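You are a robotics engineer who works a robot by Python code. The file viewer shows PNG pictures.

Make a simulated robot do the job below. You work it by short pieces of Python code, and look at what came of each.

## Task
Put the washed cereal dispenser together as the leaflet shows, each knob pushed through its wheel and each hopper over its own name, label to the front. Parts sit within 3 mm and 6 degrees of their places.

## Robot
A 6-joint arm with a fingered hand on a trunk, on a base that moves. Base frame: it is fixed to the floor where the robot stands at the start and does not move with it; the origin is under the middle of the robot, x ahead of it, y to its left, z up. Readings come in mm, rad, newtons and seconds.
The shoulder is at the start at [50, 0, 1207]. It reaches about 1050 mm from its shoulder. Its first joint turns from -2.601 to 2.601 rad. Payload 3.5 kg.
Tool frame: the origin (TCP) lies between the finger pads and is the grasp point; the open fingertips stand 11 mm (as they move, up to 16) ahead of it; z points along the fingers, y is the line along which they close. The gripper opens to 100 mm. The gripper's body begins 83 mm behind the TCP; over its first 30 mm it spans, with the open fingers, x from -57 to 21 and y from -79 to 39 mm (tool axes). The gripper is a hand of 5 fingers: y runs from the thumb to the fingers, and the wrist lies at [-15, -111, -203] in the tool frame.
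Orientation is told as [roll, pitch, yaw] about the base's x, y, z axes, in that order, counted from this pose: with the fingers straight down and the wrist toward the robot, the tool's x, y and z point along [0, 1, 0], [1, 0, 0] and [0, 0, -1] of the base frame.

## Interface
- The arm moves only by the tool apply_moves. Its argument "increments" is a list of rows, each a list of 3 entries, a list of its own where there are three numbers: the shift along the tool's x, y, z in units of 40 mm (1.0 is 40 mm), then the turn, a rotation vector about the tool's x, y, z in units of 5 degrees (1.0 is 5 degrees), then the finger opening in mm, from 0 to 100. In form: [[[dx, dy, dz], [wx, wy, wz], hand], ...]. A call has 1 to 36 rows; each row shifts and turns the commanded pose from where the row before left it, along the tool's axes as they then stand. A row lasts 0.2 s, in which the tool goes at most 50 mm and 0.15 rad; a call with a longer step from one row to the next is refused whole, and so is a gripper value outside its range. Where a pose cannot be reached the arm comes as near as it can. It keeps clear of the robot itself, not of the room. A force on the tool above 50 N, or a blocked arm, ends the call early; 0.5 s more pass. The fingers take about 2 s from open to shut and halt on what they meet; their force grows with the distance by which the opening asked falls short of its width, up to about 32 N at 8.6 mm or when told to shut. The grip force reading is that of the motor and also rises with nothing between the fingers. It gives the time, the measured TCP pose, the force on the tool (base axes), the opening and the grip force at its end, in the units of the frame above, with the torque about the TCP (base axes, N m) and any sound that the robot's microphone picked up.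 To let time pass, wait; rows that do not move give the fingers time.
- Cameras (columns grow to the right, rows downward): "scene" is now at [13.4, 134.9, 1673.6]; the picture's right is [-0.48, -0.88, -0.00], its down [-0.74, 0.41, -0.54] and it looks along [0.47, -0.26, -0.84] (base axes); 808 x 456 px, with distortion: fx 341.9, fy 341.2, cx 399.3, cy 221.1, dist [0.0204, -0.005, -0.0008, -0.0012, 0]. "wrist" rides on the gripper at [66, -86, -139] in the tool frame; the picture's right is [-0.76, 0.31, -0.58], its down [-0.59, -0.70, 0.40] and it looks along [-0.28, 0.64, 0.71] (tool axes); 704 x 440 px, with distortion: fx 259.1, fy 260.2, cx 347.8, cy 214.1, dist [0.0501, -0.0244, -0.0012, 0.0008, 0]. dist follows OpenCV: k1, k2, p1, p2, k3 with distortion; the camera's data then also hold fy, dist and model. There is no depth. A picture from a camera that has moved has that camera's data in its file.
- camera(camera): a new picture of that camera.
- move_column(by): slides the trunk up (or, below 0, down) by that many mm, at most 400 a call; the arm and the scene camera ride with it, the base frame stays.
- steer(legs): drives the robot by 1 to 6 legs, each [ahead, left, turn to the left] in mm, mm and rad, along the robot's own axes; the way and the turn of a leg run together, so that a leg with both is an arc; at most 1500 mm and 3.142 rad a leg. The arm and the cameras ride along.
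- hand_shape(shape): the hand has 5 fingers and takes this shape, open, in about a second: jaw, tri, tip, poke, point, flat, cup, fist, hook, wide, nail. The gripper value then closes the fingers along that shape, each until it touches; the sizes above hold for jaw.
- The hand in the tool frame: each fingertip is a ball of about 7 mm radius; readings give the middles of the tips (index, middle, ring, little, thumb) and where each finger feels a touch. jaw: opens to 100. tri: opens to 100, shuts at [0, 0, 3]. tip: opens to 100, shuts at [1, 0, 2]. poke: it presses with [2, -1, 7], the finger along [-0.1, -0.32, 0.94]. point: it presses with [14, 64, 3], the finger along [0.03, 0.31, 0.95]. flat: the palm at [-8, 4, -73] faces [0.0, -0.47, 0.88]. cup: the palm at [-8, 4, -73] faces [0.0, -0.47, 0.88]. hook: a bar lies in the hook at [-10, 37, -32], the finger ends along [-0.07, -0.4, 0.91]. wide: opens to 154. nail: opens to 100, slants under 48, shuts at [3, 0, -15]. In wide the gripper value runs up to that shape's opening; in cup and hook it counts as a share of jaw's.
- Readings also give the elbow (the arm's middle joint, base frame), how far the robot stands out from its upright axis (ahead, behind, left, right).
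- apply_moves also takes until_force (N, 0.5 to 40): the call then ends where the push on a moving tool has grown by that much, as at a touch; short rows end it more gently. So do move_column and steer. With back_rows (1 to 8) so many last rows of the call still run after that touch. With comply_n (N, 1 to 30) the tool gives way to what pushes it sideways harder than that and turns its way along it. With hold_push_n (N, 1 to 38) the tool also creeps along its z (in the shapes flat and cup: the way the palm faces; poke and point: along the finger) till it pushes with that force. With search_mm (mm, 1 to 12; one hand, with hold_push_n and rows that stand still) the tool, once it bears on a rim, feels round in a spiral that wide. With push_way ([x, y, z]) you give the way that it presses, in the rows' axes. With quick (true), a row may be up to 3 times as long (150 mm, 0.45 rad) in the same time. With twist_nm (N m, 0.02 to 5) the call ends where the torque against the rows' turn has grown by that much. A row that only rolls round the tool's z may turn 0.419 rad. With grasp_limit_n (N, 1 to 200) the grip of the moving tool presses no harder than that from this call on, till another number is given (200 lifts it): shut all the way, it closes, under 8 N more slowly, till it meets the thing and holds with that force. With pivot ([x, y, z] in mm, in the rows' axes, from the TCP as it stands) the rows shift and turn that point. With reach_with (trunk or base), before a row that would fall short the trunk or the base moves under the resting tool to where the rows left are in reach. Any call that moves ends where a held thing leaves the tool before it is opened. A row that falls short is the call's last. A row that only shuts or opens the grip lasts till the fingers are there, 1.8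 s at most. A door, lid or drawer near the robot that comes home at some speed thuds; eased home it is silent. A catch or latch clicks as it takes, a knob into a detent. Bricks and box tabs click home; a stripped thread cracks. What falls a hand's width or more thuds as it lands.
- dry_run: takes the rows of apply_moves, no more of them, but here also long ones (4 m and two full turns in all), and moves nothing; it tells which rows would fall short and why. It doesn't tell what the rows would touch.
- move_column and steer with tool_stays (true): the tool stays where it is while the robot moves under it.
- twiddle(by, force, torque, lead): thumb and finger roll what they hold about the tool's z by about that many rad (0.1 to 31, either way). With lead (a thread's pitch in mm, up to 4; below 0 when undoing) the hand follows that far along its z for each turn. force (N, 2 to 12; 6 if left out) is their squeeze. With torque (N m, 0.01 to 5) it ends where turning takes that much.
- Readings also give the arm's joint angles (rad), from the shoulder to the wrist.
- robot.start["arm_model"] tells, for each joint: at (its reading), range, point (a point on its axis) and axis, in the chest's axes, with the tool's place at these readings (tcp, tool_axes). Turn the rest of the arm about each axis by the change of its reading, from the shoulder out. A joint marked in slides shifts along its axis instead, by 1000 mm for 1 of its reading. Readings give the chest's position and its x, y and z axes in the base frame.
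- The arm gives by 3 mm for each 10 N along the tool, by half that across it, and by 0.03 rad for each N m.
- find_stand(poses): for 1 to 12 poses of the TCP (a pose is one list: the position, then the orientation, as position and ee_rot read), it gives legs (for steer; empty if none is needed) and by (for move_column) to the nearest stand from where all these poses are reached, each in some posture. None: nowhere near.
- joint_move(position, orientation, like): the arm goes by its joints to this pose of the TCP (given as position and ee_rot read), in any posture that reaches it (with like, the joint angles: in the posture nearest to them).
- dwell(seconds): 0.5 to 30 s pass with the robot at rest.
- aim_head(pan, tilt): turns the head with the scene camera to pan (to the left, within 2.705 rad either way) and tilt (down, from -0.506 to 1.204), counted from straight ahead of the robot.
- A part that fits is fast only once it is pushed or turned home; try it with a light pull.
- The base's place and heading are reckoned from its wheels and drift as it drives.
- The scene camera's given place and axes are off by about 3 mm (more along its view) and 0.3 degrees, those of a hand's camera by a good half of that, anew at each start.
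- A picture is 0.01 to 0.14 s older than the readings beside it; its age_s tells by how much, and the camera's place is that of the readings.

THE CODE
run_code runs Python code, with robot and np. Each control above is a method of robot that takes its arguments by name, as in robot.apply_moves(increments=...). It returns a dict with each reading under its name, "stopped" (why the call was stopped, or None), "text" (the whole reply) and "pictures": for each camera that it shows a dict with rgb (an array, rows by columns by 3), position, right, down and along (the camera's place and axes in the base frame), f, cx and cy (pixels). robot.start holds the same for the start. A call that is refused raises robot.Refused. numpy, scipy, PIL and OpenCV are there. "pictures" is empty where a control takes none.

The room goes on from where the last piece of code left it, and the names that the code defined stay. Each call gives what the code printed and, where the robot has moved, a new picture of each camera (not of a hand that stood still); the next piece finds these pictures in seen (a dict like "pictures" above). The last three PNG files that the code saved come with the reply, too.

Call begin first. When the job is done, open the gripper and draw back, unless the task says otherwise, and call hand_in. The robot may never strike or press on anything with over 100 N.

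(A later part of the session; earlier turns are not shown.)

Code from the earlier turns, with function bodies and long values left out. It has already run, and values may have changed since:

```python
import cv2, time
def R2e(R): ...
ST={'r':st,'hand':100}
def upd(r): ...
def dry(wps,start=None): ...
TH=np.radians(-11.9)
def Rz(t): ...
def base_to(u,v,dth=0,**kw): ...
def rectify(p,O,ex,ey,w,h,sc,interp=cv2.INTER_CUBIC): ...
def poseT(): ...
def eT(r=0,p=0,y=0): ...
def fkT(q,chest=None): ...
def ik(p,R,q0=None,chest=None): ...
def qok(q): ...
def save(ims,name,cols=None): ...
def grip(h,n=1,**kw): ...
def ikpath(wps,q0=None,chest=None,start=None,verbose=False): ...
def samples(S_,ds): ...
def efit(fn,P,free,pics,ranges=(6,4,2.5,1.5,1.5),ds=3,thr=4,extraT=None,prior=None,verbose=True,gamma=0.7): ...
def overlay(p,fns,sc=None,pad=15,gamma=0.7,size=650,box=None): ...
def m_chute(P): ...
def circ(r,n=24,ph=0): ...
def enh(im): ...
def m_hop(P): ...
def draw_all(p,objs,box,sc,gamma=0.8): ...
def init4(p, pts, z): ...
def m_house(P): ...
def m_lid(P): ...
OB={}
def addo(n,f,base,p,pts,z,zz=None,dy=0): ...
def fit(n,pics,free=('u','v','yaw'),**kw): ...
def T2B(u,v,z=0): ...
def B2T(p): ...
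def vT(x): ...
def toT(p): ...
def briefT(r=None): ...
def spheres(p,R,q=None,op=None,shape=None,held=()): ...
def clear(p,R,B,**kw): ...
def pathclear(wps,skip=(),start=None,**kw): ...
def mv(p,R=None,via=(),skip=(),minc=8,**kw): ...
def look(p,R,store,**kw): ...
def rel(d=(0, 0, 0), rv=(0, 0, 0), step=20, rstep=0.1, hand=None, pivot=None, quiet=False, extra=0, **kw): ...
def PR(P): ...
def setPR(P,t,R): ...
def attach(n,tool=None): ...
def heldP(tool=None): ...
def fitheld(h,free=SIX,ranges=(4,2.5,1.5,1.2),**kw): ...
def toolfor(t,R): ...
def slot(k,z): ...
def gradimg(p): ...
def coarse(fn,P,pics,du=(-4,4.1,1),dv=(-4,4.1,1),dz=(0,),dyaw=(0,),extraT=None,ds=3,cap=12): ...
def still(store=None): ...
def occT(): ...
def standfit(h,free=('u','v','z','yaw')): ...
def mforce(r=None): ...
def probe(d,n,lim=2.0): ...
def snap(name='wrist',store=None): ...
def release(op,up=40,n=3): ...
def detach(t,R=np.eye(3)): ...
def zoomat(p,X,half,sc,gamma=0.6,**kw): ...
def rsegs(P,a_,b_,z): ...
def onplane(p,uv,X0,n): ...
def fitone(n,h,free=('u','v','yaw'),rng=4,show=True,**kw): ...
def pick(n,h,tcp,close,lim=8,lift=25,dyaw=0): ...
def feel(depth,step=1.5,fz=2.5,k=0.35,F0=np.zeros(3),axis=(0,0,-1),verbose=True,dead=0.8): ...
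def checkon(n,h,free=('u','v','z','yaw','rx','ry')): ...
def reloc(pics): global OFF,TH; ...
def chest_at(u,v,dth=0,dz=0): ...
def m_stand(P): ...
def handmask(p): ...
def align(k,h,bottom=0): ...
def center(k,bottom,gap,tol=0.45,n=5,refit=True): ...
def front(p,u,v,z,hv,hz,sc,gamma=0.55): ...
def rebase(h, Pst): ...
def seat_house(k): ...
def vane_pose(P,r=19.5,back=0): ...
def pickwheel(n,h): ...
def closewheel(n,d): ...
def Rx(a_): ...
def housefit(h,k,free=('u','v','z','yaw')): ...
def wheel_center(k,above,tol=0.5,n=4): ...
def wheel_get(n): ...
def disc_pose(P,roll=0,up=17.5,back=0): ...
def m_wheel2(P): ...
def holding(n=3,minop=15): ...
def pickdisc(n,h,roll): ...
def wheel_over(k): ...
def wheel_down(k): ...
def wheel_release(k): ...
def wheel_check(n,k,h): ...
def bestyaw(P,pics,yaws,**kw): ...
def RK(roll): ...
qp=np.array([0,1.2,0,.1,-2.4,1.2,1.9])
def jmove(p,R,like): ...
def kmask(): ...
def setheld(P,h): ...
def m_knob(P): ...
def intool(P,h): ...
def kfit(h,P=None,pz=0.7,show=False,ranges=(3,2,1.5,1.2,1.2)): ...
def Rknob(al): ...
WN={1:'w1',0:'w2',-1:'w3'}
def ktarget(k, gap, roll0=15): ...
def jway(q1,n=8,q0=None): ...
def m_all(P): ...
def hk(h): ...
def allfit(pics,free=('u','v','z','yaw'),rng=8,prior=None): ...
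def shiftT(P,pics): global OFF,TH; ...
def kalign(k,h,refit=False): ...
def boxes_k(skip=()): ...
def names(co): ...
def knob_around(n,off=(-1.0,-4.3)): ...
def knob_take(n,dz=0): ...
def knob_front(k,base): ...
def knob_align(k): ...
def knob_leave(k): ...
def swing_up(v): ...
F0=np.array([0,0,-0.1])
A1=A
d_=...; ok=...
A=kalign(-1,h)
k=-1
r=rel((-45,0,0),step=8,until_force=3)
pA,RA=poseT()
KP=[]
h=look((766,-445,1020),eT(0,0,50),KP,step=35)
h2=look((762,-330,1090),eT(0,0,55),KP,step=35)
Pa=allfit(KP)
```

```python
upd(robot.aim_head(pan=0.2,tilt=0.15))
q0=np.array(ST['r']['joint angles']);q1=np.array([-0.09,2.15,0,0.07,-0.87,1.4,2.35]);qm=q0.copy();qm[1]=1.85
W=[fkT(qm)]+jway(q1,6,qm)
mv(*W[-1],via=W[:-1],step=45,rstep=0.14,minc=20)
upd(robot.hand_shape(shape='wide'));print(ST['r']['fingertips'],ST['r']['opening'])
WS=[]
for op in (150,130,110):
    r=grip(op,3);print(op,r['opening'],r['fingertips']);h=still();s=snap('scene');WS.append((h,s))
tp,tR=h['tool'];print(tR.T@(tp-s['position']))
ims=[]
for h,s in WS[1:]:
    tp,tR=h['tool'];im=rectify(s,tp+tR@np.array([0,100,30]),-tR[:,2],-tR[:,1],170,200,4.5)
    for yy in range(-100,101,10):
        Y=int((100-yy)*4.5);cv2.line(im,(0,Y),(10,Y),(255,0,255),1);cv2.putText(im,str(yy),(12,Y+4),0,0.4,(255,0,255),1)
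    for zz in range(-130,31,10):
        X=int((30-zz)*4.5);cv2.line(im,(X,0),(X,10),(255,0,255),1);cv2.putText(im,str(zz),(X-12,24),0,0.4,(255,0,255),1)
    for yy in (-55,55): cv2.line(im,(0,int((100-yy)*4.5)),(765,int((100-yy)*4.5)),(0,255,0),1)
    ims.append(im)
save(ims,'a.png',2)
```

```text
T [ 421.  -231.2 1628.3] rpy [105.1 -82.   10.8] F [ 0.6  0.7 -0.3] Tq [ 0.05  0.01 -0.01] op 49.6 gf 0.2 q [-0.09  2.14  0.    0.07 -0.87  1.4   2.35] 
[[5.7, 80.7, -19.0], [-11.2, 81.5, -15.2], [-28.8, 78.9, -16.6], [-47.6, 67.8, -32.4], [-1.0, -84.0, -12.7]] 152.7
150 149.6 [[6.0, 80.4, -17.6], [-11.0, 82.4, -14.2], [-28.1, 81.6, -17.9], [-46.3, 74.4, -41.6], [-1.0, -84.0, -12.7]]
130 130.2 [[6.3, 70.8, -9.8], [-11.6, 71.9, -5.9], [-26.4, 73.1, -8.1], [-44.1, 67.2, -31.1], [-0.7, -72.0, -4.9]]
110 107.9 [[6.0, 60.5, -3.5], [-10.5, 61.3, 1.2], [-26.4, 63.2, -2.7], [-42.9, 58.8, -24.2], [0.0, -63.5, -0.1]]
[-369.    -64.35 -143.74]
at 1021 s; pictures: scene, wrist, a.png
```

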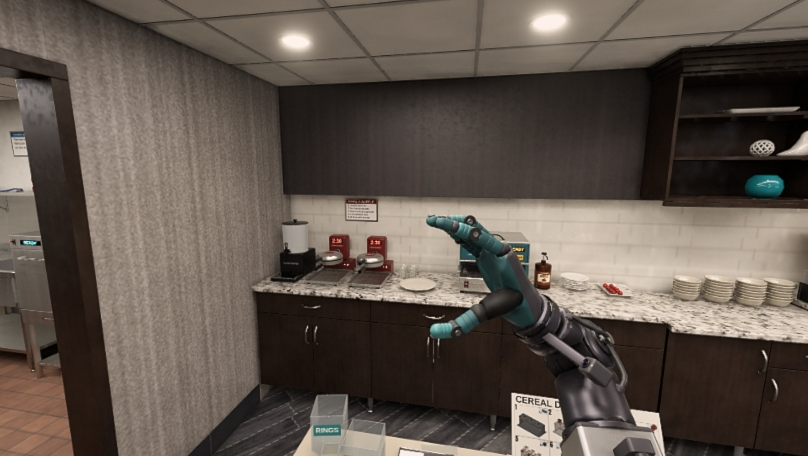

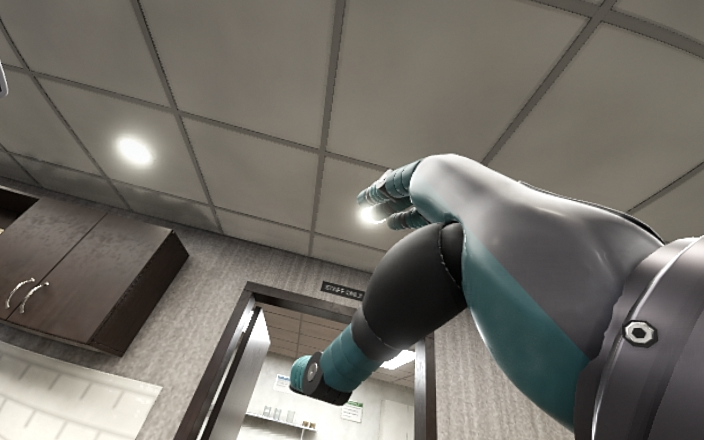

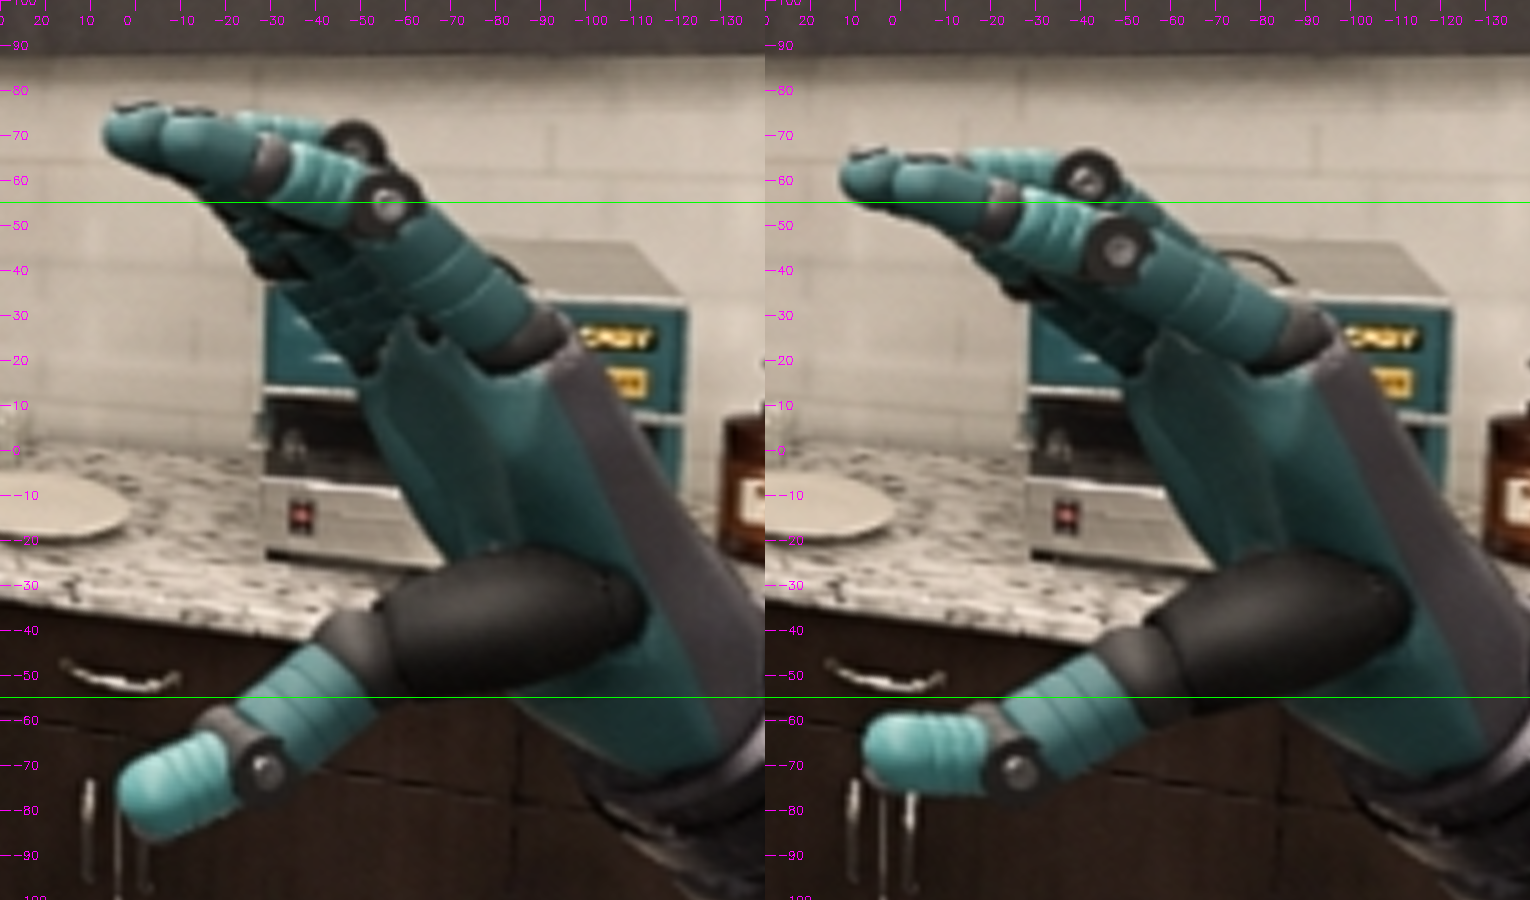

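```python
grip(140,2);upd(robot.aim_head(pan=0.2,tilt=0.85))
pt=np.array([620,-430,1200.]);Rtop=eT(0,0,35);q1=ik(pt,Rtop,qp);print(q1.round(2),qok(q1))
W=jway(q1,7);mv(*W[-1],via=W[:-1],step=45,rstep=0.14,minc=20)
qu=np.array([0,1.7,0,0.2,0.5,-1.3,-0.9]);q=ik(pt,Rtop,qu);print(q.round(2),qok(q))
jmove(pt,Rtop,q)
```

```text
[ 0.12  1.95  0.    0.05 -2.72  1.45  2.47] True
T [ 616.7 -431.8 1200.7] rpy [ 0.3  0.2 35. ] F [ 0.1  0.2 -0.6] Tq [ 0.03 -0.01 -0.02] op 140.6 gf 0.1 q [ 0.12  1.95  0.    0.05 -2.72  1.45  2.47] 
[ 0.12  1.95  0.    0.05  0.42 -1.45 -0.68] True
Traceback (most recent call last):
  File "code159", line 5, in <module>
    jmove(pt,Rtop,q)
    ~~~~~^^^^^^^^^^^
  File "code108", line 5, in jmove
    r=upd(robot.joint_move(position=[float(x) for x in T2B(*p)],orientation=[float(x) for x in R2e(Rz(TH)@R)],like=[float(x) for x in like]));briefT();return r
          ~~~~~~~~~~~~~~~~^^^^^^^^^^^^^^^^^^^^^^^^^^^^^^^^^^^^^^^^^^^^^^^^^^^^^^^^^^^^^^^^^^^^^^^^^^^^^^^^^^^^^^^^^^^^^^^^^^^^^^^^^^^^^^^^^^
Refused: it found no way there; nothing moved
at 1028 s; pictures: scene, wrist
```

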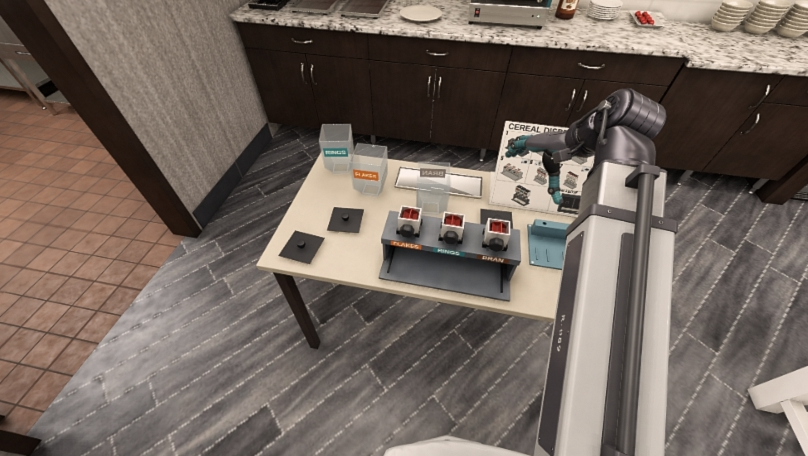

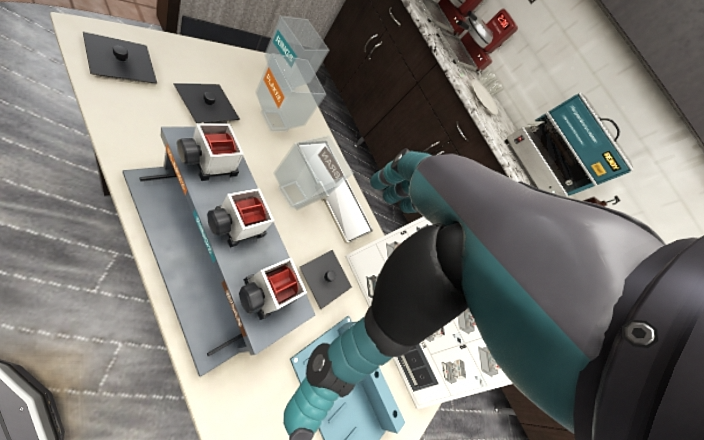

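```python
def baseT(): x,y,hd=ST['r']['robot x, y, heading'];return B2T([x,y,0])[:2]
def dry_from(b,pos,yaw):
    # as if the base stood at b: shift the target
    d=np.r_[baseT()-np.array(b),0];pos=np.array(pos,float)+d;p_,R_=poseT();y0=np.degrees(R2e(R_)[2])
    W=[(p_+(pos-p_)*a_,eT(0,0,y0+(yaw-y0)*a_)) for a_ in (0.25,0.5,0.75,1)]
    t=dry([(T2B(*w[0]),Rz(TH)@w[1]) for w in W]);q=ikpath(W)[-1]
    return ('OK ' if 'every' in t else t[:110]),q.round(2)
for b in [(100,-450),(150,-300),(150,-150),(150,0)]:
    for yaw in (98,-82): print('pick',b,yaw,*dry_from(b,(907,-209.5,923),yaw))
for b in [(0,-650),(0,-450),(0,-300),(0,-150),(100,-150),(100,-650)]:
    for yaw in (90,-90): print('place',b,yaw,*dry_from(b,(686,-418.5,1150),yaw))
```

```text
pick (100, -450) 98 OK  [-0.17  1.47  0.    0.32 -2.49  1.47  1.53]
pick (100, -450) -82 would fall short: row 2, 3, 4, 5, 6, 7, 8, 9, 10, 11, 12 (row 2: joint 4 at its end (1 is at the shoulder); sh [-0.45  1.47  0.    0.33 -3.76  1.67  5.02]
pick (150, -300) 98 OK  [ 0.02  1.46  0.    0.26 -2.5   1.58  1.37]
pick (150, -300) -82 would fall short: row 2, 3, 4, 5, 6, 7, 8, 9, 10, 11, 12 (row 2: joint 4 at its end (1 is at the shoulder); sh [-0.29  1.46  0.    0.23 -3.78  1.56  4.9 ]
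pick (150, -150) 98 OK  [ 0.22  1.46  0.    0.28 -2.54  1.7   1.21]
pick (150, -150) -82 would fall short: row 2, 3, 4, 5, 6, 7, 8, 9, 10, 11, 12 (row 2: joint 4 at its end (1 is at the shoulder); sh [-0.07  1.45  0.    0.2  -3.79  1.43  4.73]
pick (150, 0) 98 would fall short: row 4, 5, 6, 7, 8 (row 4: the arm would meet the robot's body; short by 34.0 mm and 0.105 ra [ 0.41  1.47  0.    0.33 -2.58  1.81  1.06]
pick (150, 0) -82 would fall short: row 3, 4, 5, 6, 7, 8, 9, 10, 11, 12 (row 3: joint 4 at its end (1 is at the shoulder); short [ 0.15  1.45  0.    0.21 -3.78  1.3   4.55]
place (0, -650) 90 would fall short: row 4 (row 4: the arm would meet the robot's body; short by 46.0 mm and 0.192 rad; no clear  [-0.18  1.79  0.    0.19 -2.51  1.64  1.84]
place (0, -650) -90 would fall short: row 2, 3, 4, 5, 6, 7, 8, 9, 10, 11, 12 (row 2: joint 4 at its end (1 is at the shoulder); sh [-0.51  1.78  0.    0.24 -3.77  2.03  5.  ]
place (0, -450) 90 would fall short: row 3, 4 (row 3: the arm would meet the robot's body; short by 22.0 mm and 0.244 rad; no cle [ 0.12  1.79  0.    0.19 -2.48  1.82  1.61]
place (0, -450) -90 would fall short: row 2, 3, 4, 5, 6, 7, 8, 9, 10, 11, 12 (row 2: joint 4 at its end (1 is at the shoulder); sh [-0.23  1.8   0.    0.17 -3.81  1.88  4.75]
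place (0, -300) 90 would fall short: row 2, 3, 4 (row 2: the arm would meet the robot's body; short by 19.0 mm and 0.122 rad; no  [ 0.34  1.78  0.    0.22 -2.49  1.94  1.42]
place (0, -300) -90 would fall short: row 2, 3, 4, 5, 6, 7, 8, 9, 10, 11, 12 (row 2: joint 4 at its end (1 is at the shoulder); sh [ 0.01  1.8   0.    0.16 -3.8   1.75  4.56]
place (0, -150) 90 would fall short: row 2, 3, 4 (row 2: the arm would meet the robot's body; short by 56.0 mm and 0.175 rad; no  [ 0.53  1.76  0.    0.29 -2.52  2.04  1.25]
place (0, -150) -90 would fall short: row 3, 4, 5, 6, 7, 8, 9, 10, 11, 12 (row 3: joint 4 at its end (1 is at the shoulder); short [ 0.25  1.8   0.    0.17 -3.76  1.6   4.38]
place (100, -150) 90 would fall short: row 2, 3, 4 (row 2: the arm would meet the robot's body; short by 60.0 mm and 0.192 rad; no  [ 0.61  1.79  0.    0.2  -2.53  2.1   1.19]
place (100, -150) -90 would fall short: row 3, 4, 5, 6, 7, 8, 9, 10, 11, 12 (row 3: joint 4 at its end (1 is at the shoulder); short [ 0.3   1.83  0.    0.08 -3.75  1.61  4.32]
place (100, -650) 90 would fall short: row 4 (row 4: the arm would meet the robot's body; short by 45.0 mm and 0.192 rad; no clear  [-0.21  1.83  0.    0.1  -2.51  1.65  1.89]
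place (100, -650) -90 would fall short: row 2, 3, 4, 5, 6, 7, 8, 9, 10, 11, 12 (row 2: joint 4 at its end (1 is at the shoulder); sh [-0.58  1.8   0.    0.16 -3.76  2.1   5.05]
at 1028 s; pictures: scene, wrist
```

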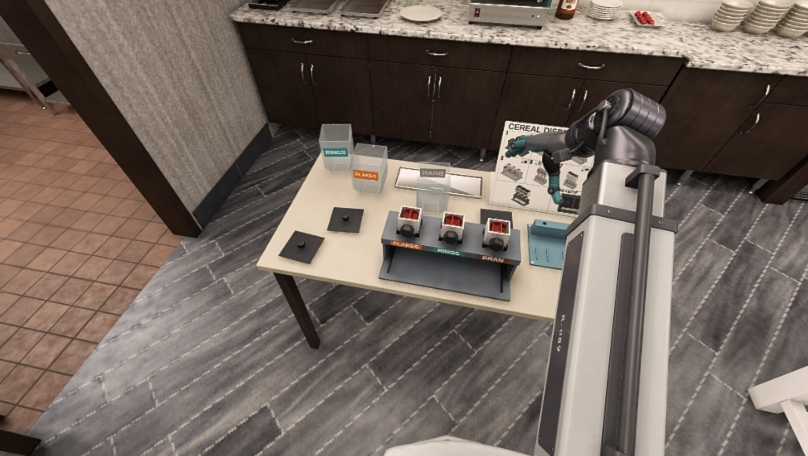

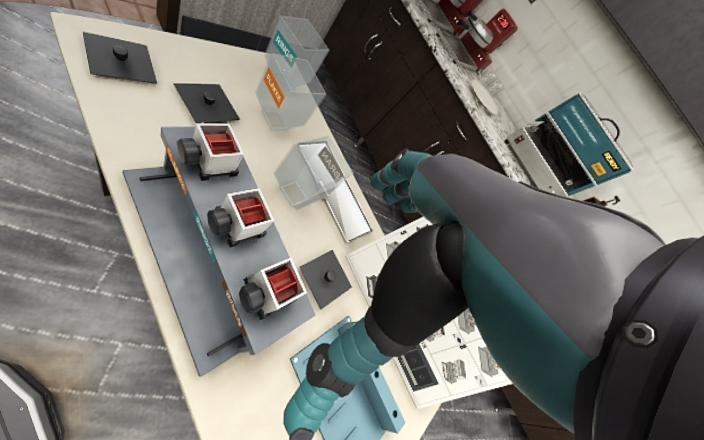

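```python
grip(60,2)
pt=np.array([780,-685,1125.]);Rtop=eT(0,0,30);mv(pt,Rtop,step=40)
q=ik(pt,Rtop,qu);print(q.round(2),qok(q))
try: jmove(pt,Rtop,q)
except robot.Refused as e: print('refused',e)
```

```text
T [ 780.8 -683.7 1123.7] rpy [-0.1  0.3 30.3] F [-0.9  0.  -0.4] Tq [-0.02  0.02 -0.02] op 59.3 gf 0.0 q [ 0.44  1.74  0.    0.24 -2.62  1.37  2.17] 
[ 0.44  1.74  0.    0.24  0.53 -1.37 -0.98] True
T [ 780.2 -683.5 1126. ] rpy [ 0.2  0.  30.3] F [-0.2  0.1 -0.3] Tq [-0.03 -0.04 -0.02] op 59.3 gf 0.1 q [ 0.44  1.74  0.    0.24  0.53 -1.37 -0.98]
at 1038 s; pictures: scene, wrist
```

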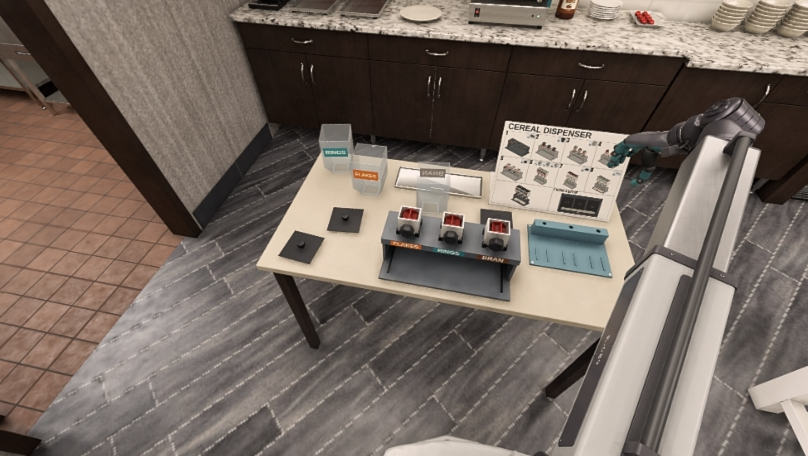

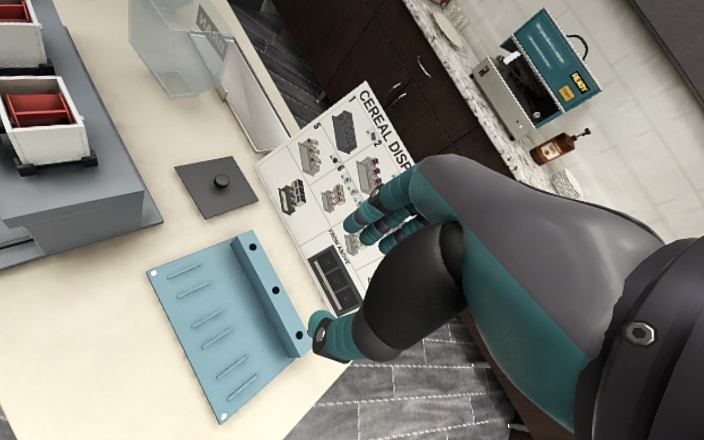

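```python
mv((720,-450,1130),eT(0,0,0),step=40);grip(140,3)
for b in [(100,-450),(150,-300),(150,-150),(150,0)]:
    for yaw in (98,-82): print('pick',b,yaw,*dry_from(b,(907,-209.5,923),yaw))
for b in [(0,-650),(0,-450),(0,-300),(0,-150),(-50,-300),(100,-150),(100,-650)]:
    for yaw in (90,-90): print('place',b,yaw,*dry_from(b,(686,-418.5,1150),yaw))
for b in [(0,-300),(100,-300),(150,-300)]:
    for z in (1150,1200): print('place0',b,z,*dry_from(b,(686,-293.5,z),0))
```

```text
T [ 721.4 -450.6 1129.8] rpy [-0.1 -0.2 -0.4] F [ 0.6 -0.2  0.7] Tq [ 0.01 -0.01  0.01] op 59.3 gf 0.1 q [ 0.02  1.79  0.    0.1   0.01 -1.14 -0.02] 
pick (100, -450) 98 OK  [-0.17  1.47  0.    0.32  0.65 -1.47 -1.61]
pick (100, -450) -82 OK  [-0.45  1.47  0.    0.33 -0.61 -1.67  1.88]
pick (150, -300) 98 OK  [ 0.02  1.46  0.    0.26  0.64 -1.58 -1.77]
pick (150, -300) -82 OK  [-0.29  1.46  0.    0.23 -0.64 -1.56  1.76]
pick (150, -150) 98 OK  [ 0.22  1.46  0.    0.28  0.6  -1.7  -1.93]
pick (150, -150) -82 OK  [-0.07  1.45  0.    0.2  -0.65 -1.43  1.59]
pick (150, 0) 98 OK  [ 0.41  1.47  0.    0.32  0.56 -1.81 -2.08]
pick (150, 0) -82 OK  [ 0.15  1.45  0.    0.21 -0.64 -1.3   1.41]
place (0, -650) 90 would fall short: row 8 (row 8: the arm would meet the robot's body; short by 24.0 mm and 0.175 rad; no clear  [-0.18  1.79  0.    0.19  0.64 -1.64 -1.3 ]
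place (0, -650) -90 would fall short: row 8 (row 8: joint 5 at its end (1 is at the shoulder); short by 4.0 mm and 0.017 rad; no c [-0.51  1.78  0.    0.24 -0.63 -2.03  1.86]
place (0, -450) 90 would fall short: row 6, 7, 8 (row 6: the arm would meet the robot's body; short by 2.0 mm and 0.052 rad; no c [ 0.12  1.79  0.    0.19  0.67 -1.82 -1.54]
place (0, -450) -90 OK  [-0.23  1.8   0.    0.17 -0.66 -1.89  1.61]
place (0, -300) 90 would fall short: row 6, 7, 8 (row 6: the arm would meet the robot's body; short by 15.0 mm and 0.209 rad; no  [ 0.34  1.78  0.    0.22  0.66 -1.94 -1.72]
place (0, -300) -90 OK  [ 0.01  1.8   0.    0.15 -0.66 -1.75  1.42]
place (0, -150) 90 would fall short: row 5, 6, 7, 8 (row 5: the arm would meet the robot's body; short by 17.0 mm and 0.105 rad;  [ 0.53  1.76  0.    0.29  0.62 -2.04 -1.89]
place (0, -150) -90 OK  [ 0.25  1.8   0.    0.17 -0.62 -1.6   1.24]
place (-50, -300) 90 would fall short: row 6, 7, 8 (row 6: the arm would meet the robot's body; short by 13.0 mm and 0.192 rad; no  [ 0.32  1.77  0.    0.27  0.65 -1.92 -1.71]
place (-50, -300) -90 OK  [ 0.01  1.79  0.    0.2  -0.65 -1.73  1.43]
place (100, -150) 90 would fall short: row 5, 6, 7, 8 (row 5: the arm would meet the robot's body; short by 27.0 mm and 0.14 rad; n [ 0.61  1.79  0.    0.2   0.61 -2.1  -1.95]
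place (100, -150) -90 OK  [ 0.3   1.83  0.    0.08 -0.61 -1.61  1.18]
place (100, -650) 90 would fall short: row 8 (row 8: the arm would meet the robot's body; short by 27.0 mm and 0.175 rad; no clear  [-0.22  1.83  0.    0.1   0.63 -1.65 -1.25]
place (100, -650) -90 would fall short: row 8 (row 8: joint 5 at its end (1 is at the shoulder); short by 21.0 mm and 0.122 rad; no  [-0.59  1.8   0.    0.16 -0.62 -2.1   1.91]
place0 (0, -300) 1150 OK  [ 0.02  1.84  0.    0.06  0.01 -1.2  -0.02]
place0 (0, -300) 1200 OK  [ 0.02  1.93  0.    0.08  0.01 -1.28 -0.02]
place0 (100, -300) 1150 would fall short: row 4 (row 4: joint 3 at its end (1 is at the shoulder); short by 38.0 mm and 0.0 rad; the l [ 0.02  1.9   0.   -0.03  0.02 -1.26 -0.02]
place0 (100, -300) 1200 would fall short: row 4 (row 4: joint 3 at its end (1 is at the shoulder); short by 25.0 mm and 0.0 rad; the l [ 0.02  2.01  0.   -0.02  0.02 -1.36 -0.02]
place0 (150, -300) 1150 would fall short: row 3, 4 (row 3: joint 3 at its end (1 is at the shoulder); short by 42.0 mm and 0.0 rad; th [ 0.03  1.95  0.   -0.08  0.02 -1.3  -0.03]
place0 (150, -300) 1200 would fall short: row 3, 4 (row 3: joint 3 at its end (1 is at the shoulder); short by 35.0 mm and 0.0 rad; th [ 0.03  2.06  0.   -0.06  0.02 -1.41 -0.03]
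at 1042 s; pictures: scene, wrist
```

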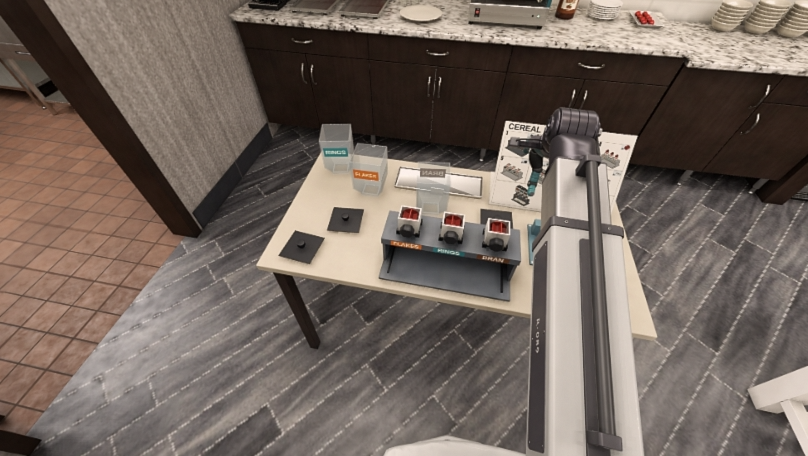

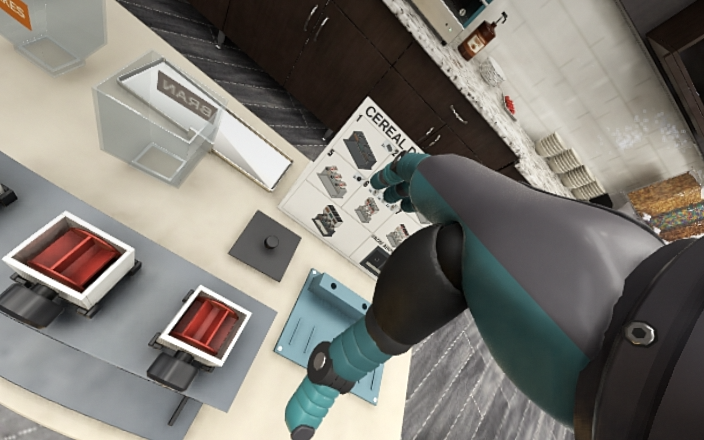

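```python
base_to(120,-300);upd(robot.aim_head(pan=0.2,tilt=0.9))
KP=[];h1=look((800,-380,1130),eT(0,0,20),KP,step=40);Pa=allfit(KP);shiftT(Pa,KP)
HP=[h1]
h2=look((900,-300,1060),eT(0,0,60),HP,step=40)
h3=look((907,-215,1000),eT(0,0,98),HP,step=40);briefT()
P=OB['BRAN'][1];P=coarse(m_hop,P,HP,(-5,5.1,1),(-5,5.1,1),dyaw=(-1,0,1));P=efit(m_hop,P,['u','v','yaw'],HP,ranges=(2.5,1.5,1.2),thr=2);OB['BRAN']=(m_hop,P)
save([overlay(p_,m_hop(P),size=560) for p_ in HP],'a.png',3)
```

```text
base [ 122.04 -299.04    0.  ] -0.07576279694698534 None
{'u': 684.7, 'v': -292.7, 'z': 898.8, 'yaw': -0.1} n 661 med 0.24 in 0.79
T [ 904.7 -213.7  998.8] rpy [ 0.3  0.4 98.1] F [-0.2 -0.2 -0.1] Tq [-0.04  0.01 -0.02] op 138.5 gf 0.1 q [ 0.03  1.57  0.    0.28  0.63 -1.67 -1.71] 
    mean force: [-0.18, 0.03, -0.24]
{'u': 907.6, 'v': -210.2, 'yaw': 187.9} n 1565 med 0.28 in 0.81
at 1051 s; pictures: scene, wrist, a.png
```

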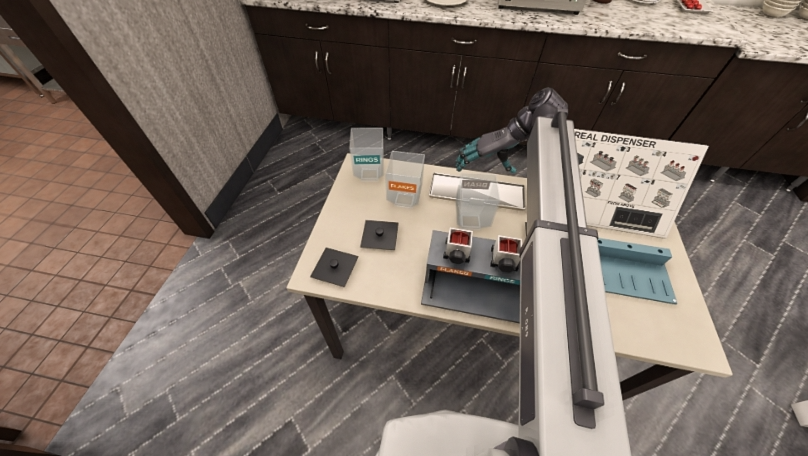

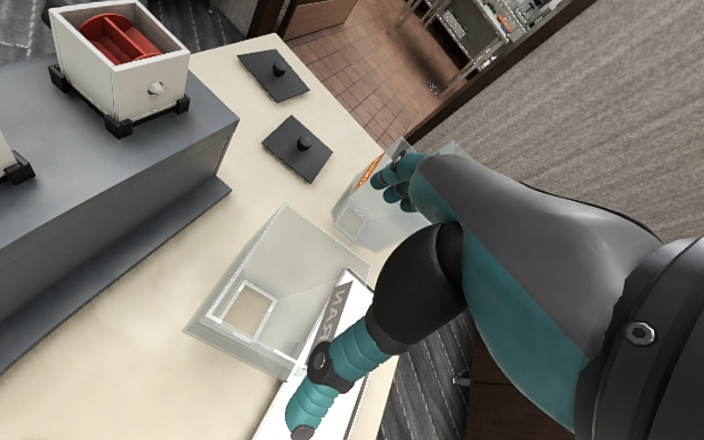

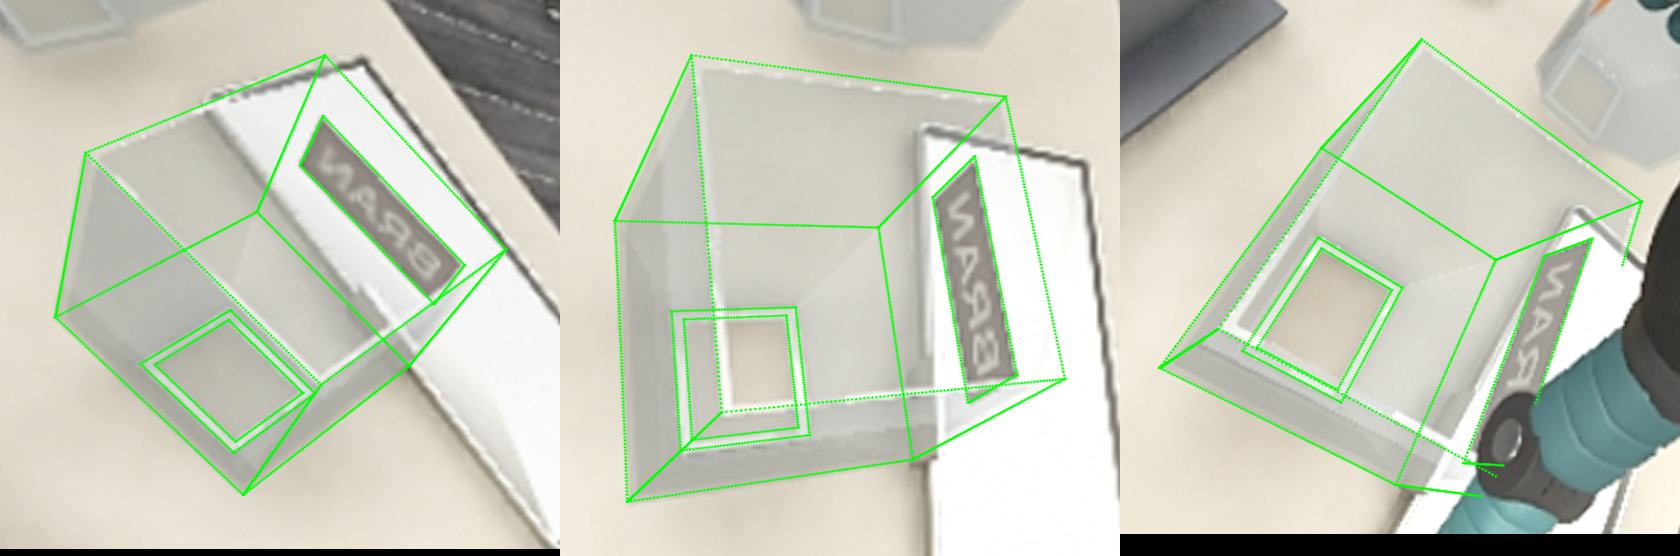

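```python
def hop_around(n,yaw,off=(-4,-2.5),depth=16):
    P=OB[n][1];Rg=eT(0,0,yaw);tcp=np.array([P['u'],P['v'],P['z']+P['H']-depth])-Rg@np.array([off[0],off[1],0])
    mv(tcp+np.array([0,0,40]),Rg,quiet=True,step=30)
    h=still();P=efit(m_hop,P,['u','v','yaw'],[h],ranges=(2.5,1.5,1.2),thr=2)
    tcp=np.array([P['u'],P['v'],P['z']+P['H']-depth])-Rg@np.array([off[0],off[1],0]);d=tcp-h['tool'][0]
    rel((d[0],d[1],0),quiet=True);r=rel((0,0,d[2]),step=10,until_force=2,quiet=True)
    if r['stopped']: briefT();raise RuntimeError('touch')
    h=still();P=efit(m_hop,P,['u','v','z','yaw'],[h],ranges=(2.5,1.5,1.2),thr=2);OB[n]=(m_hop,P)
    tp,tR=h['tool'];print('rim centre in tool',(tR.T@(PR(P)[0]+np.array([0,0,P['H']])-tp)).round(1),'yaw diff',round((P['yaw']-np.degrees(R2e(tR)[2])+45)%90-45,1));briefT();print(ST['r']['fingertips'])
    save([overlay(h,m_hop(P),size=900)],'a.png',1);return h
h0=hop_around('BRAN',97.9)
```

```text
{'u': 909.1, 'v': -210.4, 'yaw': 188.0} n 428 med 0.2 in 0.91
T [ 903.2 -208.8  925.2] rpy [-0.3  0.  98.1] F [ 0.2 -0.3  0. ] Tq [-0.07  0.01  0.05] op 139.8 gf 0.0 q [ 0.03  1.47  0.    0.28  0.64 -1.58 -1.77] STOP: stopped in row 5: the force on the tool changed by as much as was asked; the commanded pose now lies on the row's line, as far along as the tool got
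    touch: [-, -, -, -, [-1.0, -57.0, -13.5]]
    stopped in row 5: the force on the tool changed by as much as was asked; the commanded pose now lies on the row's line, as far along as the tool got
Traceback (most recent call last):
  File "code164", line 11, in <module>
    h0=hop_around('BRAN',97.9)
  File "code164", line 7, in hop_around
    if r['stopped']: briefT();raise RuntimeError('touch')
                              ^^^^^^^^^^^^^^^^^^^^^^^^^^^
RuntimeError: touch
at 1056 s; pictures: scene, wrist
```

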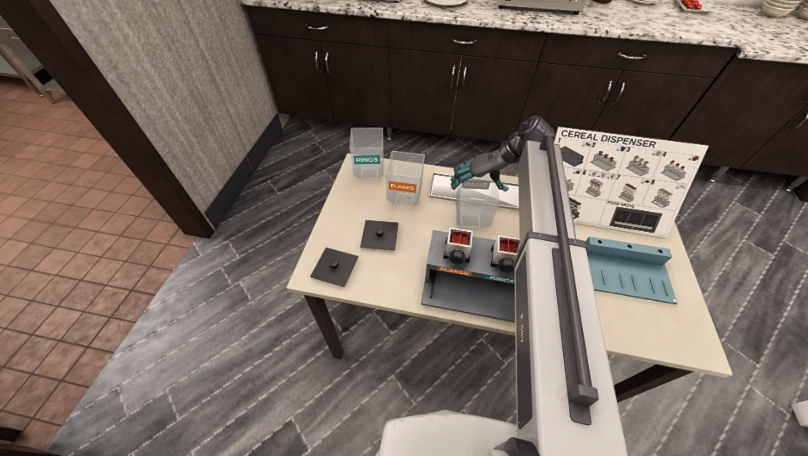

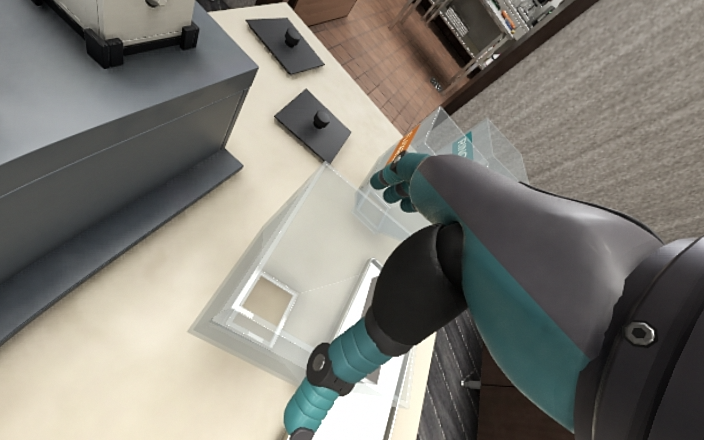

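```python
h=still();P=efit(m_hop,dict(OB['BRAN'][1],rx=0,ry=0),['u','v','z','yaw','rx','ry'],[h],ranges=(2.5,1.5,1.2),thr=2)
def rimtool(P,h):
    tp,tR=h['tool'];t,R=PR(P);print('rim centre in tool',(tR.T@(t+R[:,2]*P['H']-tp)).round(1),'bottom',(tR.T@(t-tp)).round(1),'yaw diff',round((P['yaw']-np.degrees(R2e(tR)[2])+45)%90-45,1))
rimtool(P,h);briefT()
tR=h['tool'][1];rel(tR@np.array([0,-2.5,-1.0]))
h=still();P=efit(m_hop,dict(OB['BRAN'][1],rx=0,ry=0),['u','v','z','yaw','rx','ry'],[h],ranges=(2.5,1.5,1.2),thr=2);rimtool(P,h)
save([overlay(h,m_hop(P),size=900)],'a.png',1)
```

```text
{'u': 907.8, 'v': -210.7, 'z': 759.6, 'yaw': 188.0, 'rx': -0.0, 'ry': -0.0} n 357 med 0.12 in 0.92
rim centre in tool [ -4.8  -2.8 -12.7] bottom [ -3.7  -2.9 166.7] yaw diff -0.1
T [ 903.2 -208.9  925.3] rpy [-0.3  0.  98.1] F [-0.7 -0.5  2. ] Tq [-0.02 -0.01  0.01] op 139.8 gf 0.0 q [ 0.03  1.47  0.    0.28  0.64 -1.58 -1.77] 
    mean force: [-0.04, -0.3, 0.98]
    touch: [-, -, -, -, [-0.6, -57.1, -14.5]]
T [ 903.5 -210.3  926.3] rpy [-0.3 -0.1 98. ] F [1.3 1.  0.5] Tq [ 0.01 -0.02  0.01] op 139.4 gf 0.1 q [ 0.03  1.47  0.    0.29  0.64 -1.59 -1.77] 
{'u': 908.3, 'v': -210.7, 'z': 759.2, 'yaw': 188.0, 'rx': 0.1, 'ry': -0.0} n 378 med 0.13 in 0.91
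rim centre in tool [ -3.7  -0.6 -11.9] bottom [ -2.7  -1.  167.5] yaw diff -0.0
at 1058 s; pictures: scene, wrist, a.png
```

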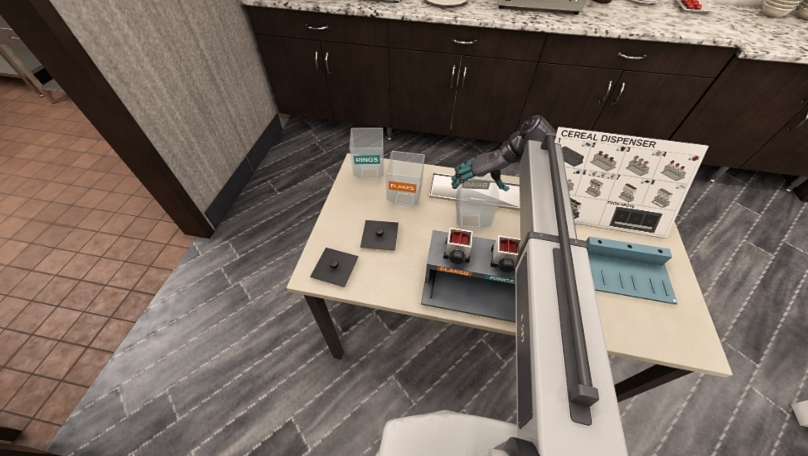

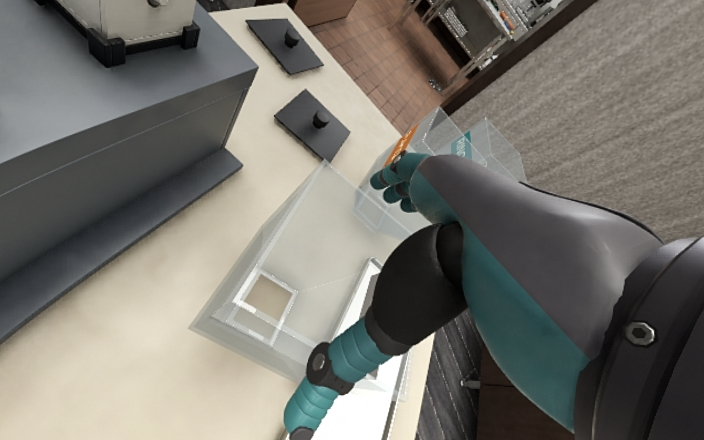

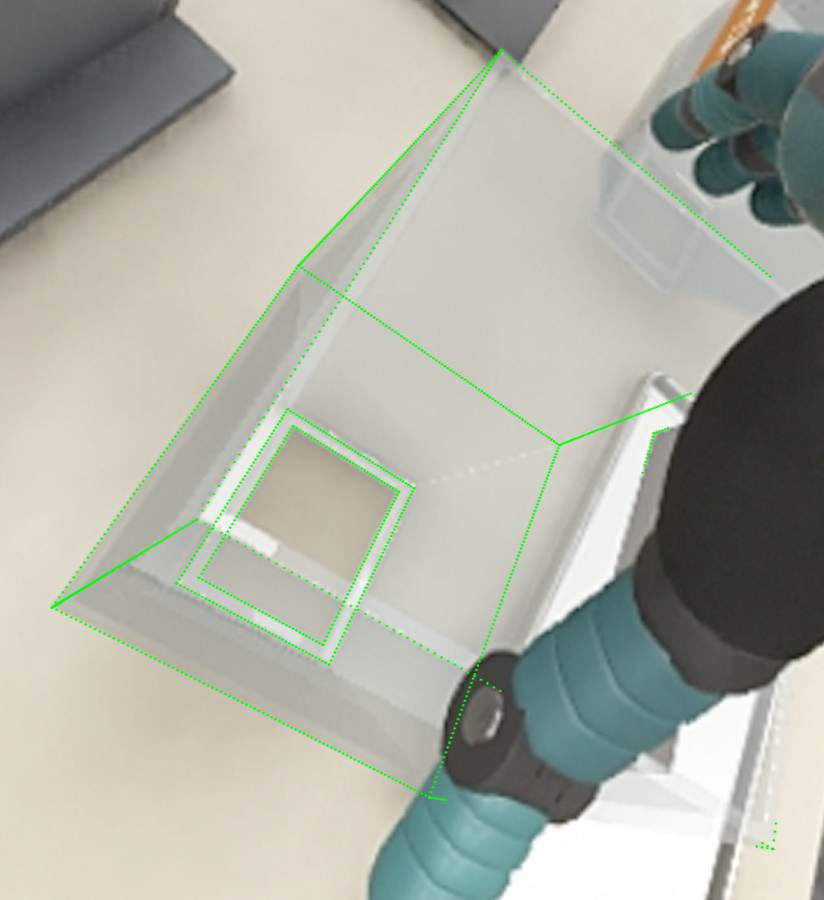

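```python
OB['BRAN']=(m_hop,dict(P,rx=0,ry=0))
def touch(r=None):
    r=r or ST['r'];t=[l for l in r['text'].split('\n') if l.startswith('touch')];return t[0] if t else 'no touch'
for op in (132,126,122,118,114):
    r=grip(op,4,grasp_limit_n=12);print(op,r['opening'],'gf',r['gripper_force'],'F',mforce().round(1),touch(),r['fingertips'])
    if touch().count('[')>=4: break
h=still();P=efit(m_hop,OB['BRAN'][1],['u','v','z','yaw','rx','ry'],[h],ranges=(2.5,1.5,1.2),thr=2);rimtool(P,h)
save([overlay(h,m_hop(P),size=900)],'a.png',1)
```

```text
132 131.5 gf 0.1 F [ 0.1 -0.2  0.2] no touch [[6.2, 70.9, -9.5], [-11.1, 73.5, -6.5], [-26.8, 73.6, -10.1], [-44.2, 67.8, -32.0], [0.3, -75.8, -4.8]]
126 126.0 gf 0.1 F [-0.3 -0.1 -0. ] no touch [[5.3, 67.6, -7.6], [-10.2, 70.3, -4.1], [-26.2, 71.0, -8.3], [-44.0, 65.9, -30.1], [0.2, -70.9, -2.7]]
122 121.1 gf 0.0 F [-0.1  0.3  0.1] no touch [[5.7, 67.0, -7.4], [-10.7, 67.9, -3.2], [-26.9, 69.0, -5.7], [-42.6, 64.2, -28.4], [0.2, -69.1, -3.1]]
118 113.0 gf 1.8 F [0.2 0.8 1. ] touch: [[6.8, 54.4, -11.4], -, [-27.5, 54.1, -11.7], -, [0.5, -56.7, -1.0]] [[6.6, 63.3, -4.3], [-11.6, 64.3, -0.9], [-27.2, 63.2, -2.9], [-42.9, 54.8, -22.6], [-0.3, -62.5, -0.1]]
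{'u': 908.5, 'v': -212.0, 'z': 758.9, 'yaw': 188.2, 'rx': 0.1, 'ry': -0.0} n 343 med 0.15 in 0.89
rim centre in tool [ -3.9  -1.9 -11.4] bottom [ -2.9  -2.5 167.9] yaw diff 0.1
at 1064 s; pictures: scene, wrist, a.png
```

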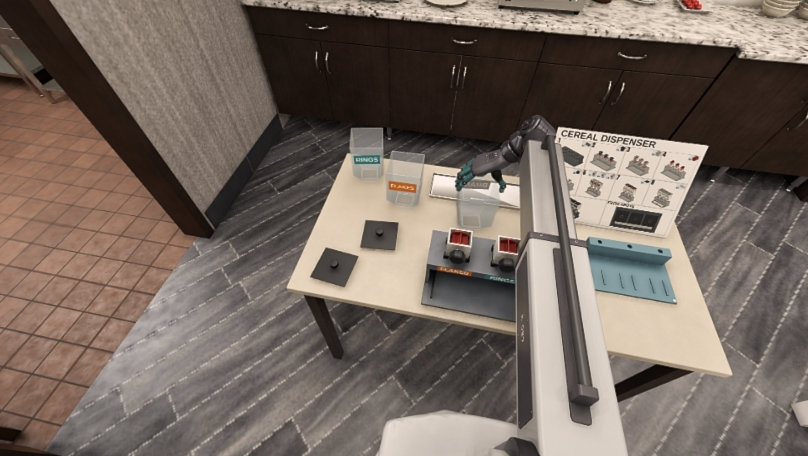

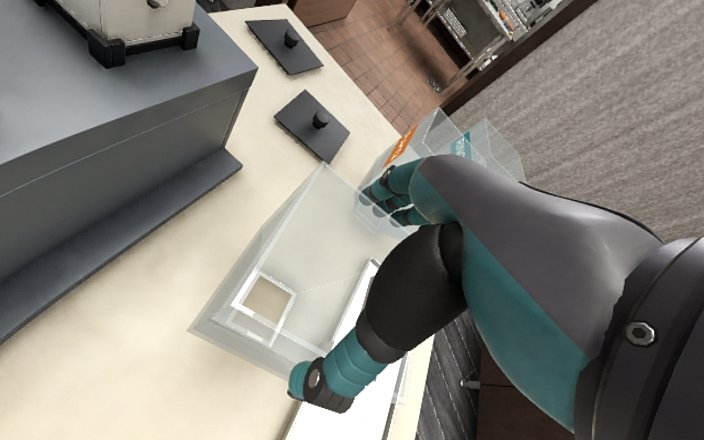

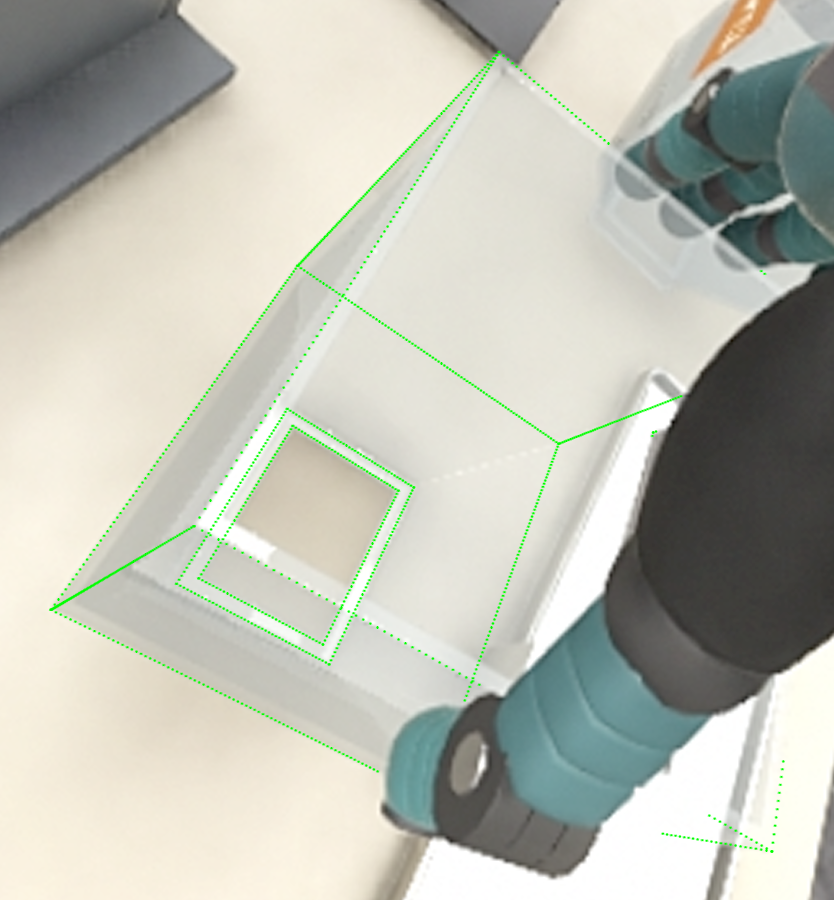

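```python
r=grip(100,4,grasp_limit_n=15);briefT();print(r['fingertips'])
h=still();P=efit(m_hop,P,['u','v','z','yaw','rx','ry'],[h],ranges=(2.5,1.5,1.2),thr=2);rimtool(P,h);OB['BRAN']=(m_hop,P);attach('BRAN',h['tool'])
r=rel((0,0,12),step=4,extra=4)
h=still();briefT();P=fitheld(h,ranges=(4,2.5,1.5,1.2),thr=2);rimtool(P,h)
save([overlay(h,m_hop(P),size=900)],'a.png',1)
```

```text
T [ 904.7 -210.5  928.3] rpy [-0.2 -0.1 98.1] F [-0.7 -0.5  2.2] Tq [-0.12 -0.02 -0.02] op 109.0 gf 14.7 q [ 0.03  1.47  0.    0.29  0.64 -1.59 -1.77] 
    mean force: [-0.14, -0.22, 0.77]
    touch: [[7.7, 53.3, -12.2], [-10.6, 54.4, -12.0], [-28.8, 53.8, -12.3], -, [0.1, -55.5, -0.1]]
[[6.2, 60.4, -2.4], [-11.2, 60.0, 2.3], [-28.0, 61.5, -2.5], [-43.1, 52.7, -21.2], [-0.6, -61.1, 1.3]]
{'u': 908.6, 'v': -212.7, 'z': 759.2, 'yaw': 187.6, 'rx': 0.1, 'ry': -0.1} n 356 med 0.14 in 0.87
rim centre in tool [ -3.7  -2.  -11. ] bottom [ -2.7  -1.6 168.4] yaw diff -0.5
T [ 905.7 -210.4  939.8] rpy [-0.2 -0.2 98. ] F [ 0.8  0.2 -2. ] Tq [ 0.   -0.01  0.  ] op 108.8 gf 14.6 q [ 0.03  1.48  0.    0.28  0.64 -1.6  -1.76] 
    mean force: [0.21, 0.12, -2.4]
    touch: [[6.8, 53.9, -11.9], [-9.5, 54.4, -12.2], [-28.3, 53.7, -11.6], -, [0.3, -56.2, 1.5]]
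T [ 905.7 -210.4  939.8] rpy [-0.3 -0.2 98. ] F [ 0.1  0.3 -2.5] Tq [-0.05  0.02  0.01] op 108.8 gf 15.0 q [ 0.03  1.48  0.    0.28  0.64 -1.6  -1.76] 
    mean force: [0.25, -0.01, -2.42]
    touch: [[7.3, 54.8, -12.2], [-10.8, 53.9, -11.7], [-28.4, 53.8, -11.8], -, [-0.3, -55.5, 1.4]]
held {'u': 908.9, 'v': -210.6, 'z': 770.0, 'yaw': -172.2, 'rx': -0.5, 'ry': -0.2} n 362 med 0.15 in 0.9
  in tool [ -2.3  -0.7 169. ]
rim centre in tool [ -3.6  -1.9 -10.4] bottom [ -2.3  -0.7 169. ] yaw diff -0.2
at 1068 s; pictures: scene, wrist, a.png
```

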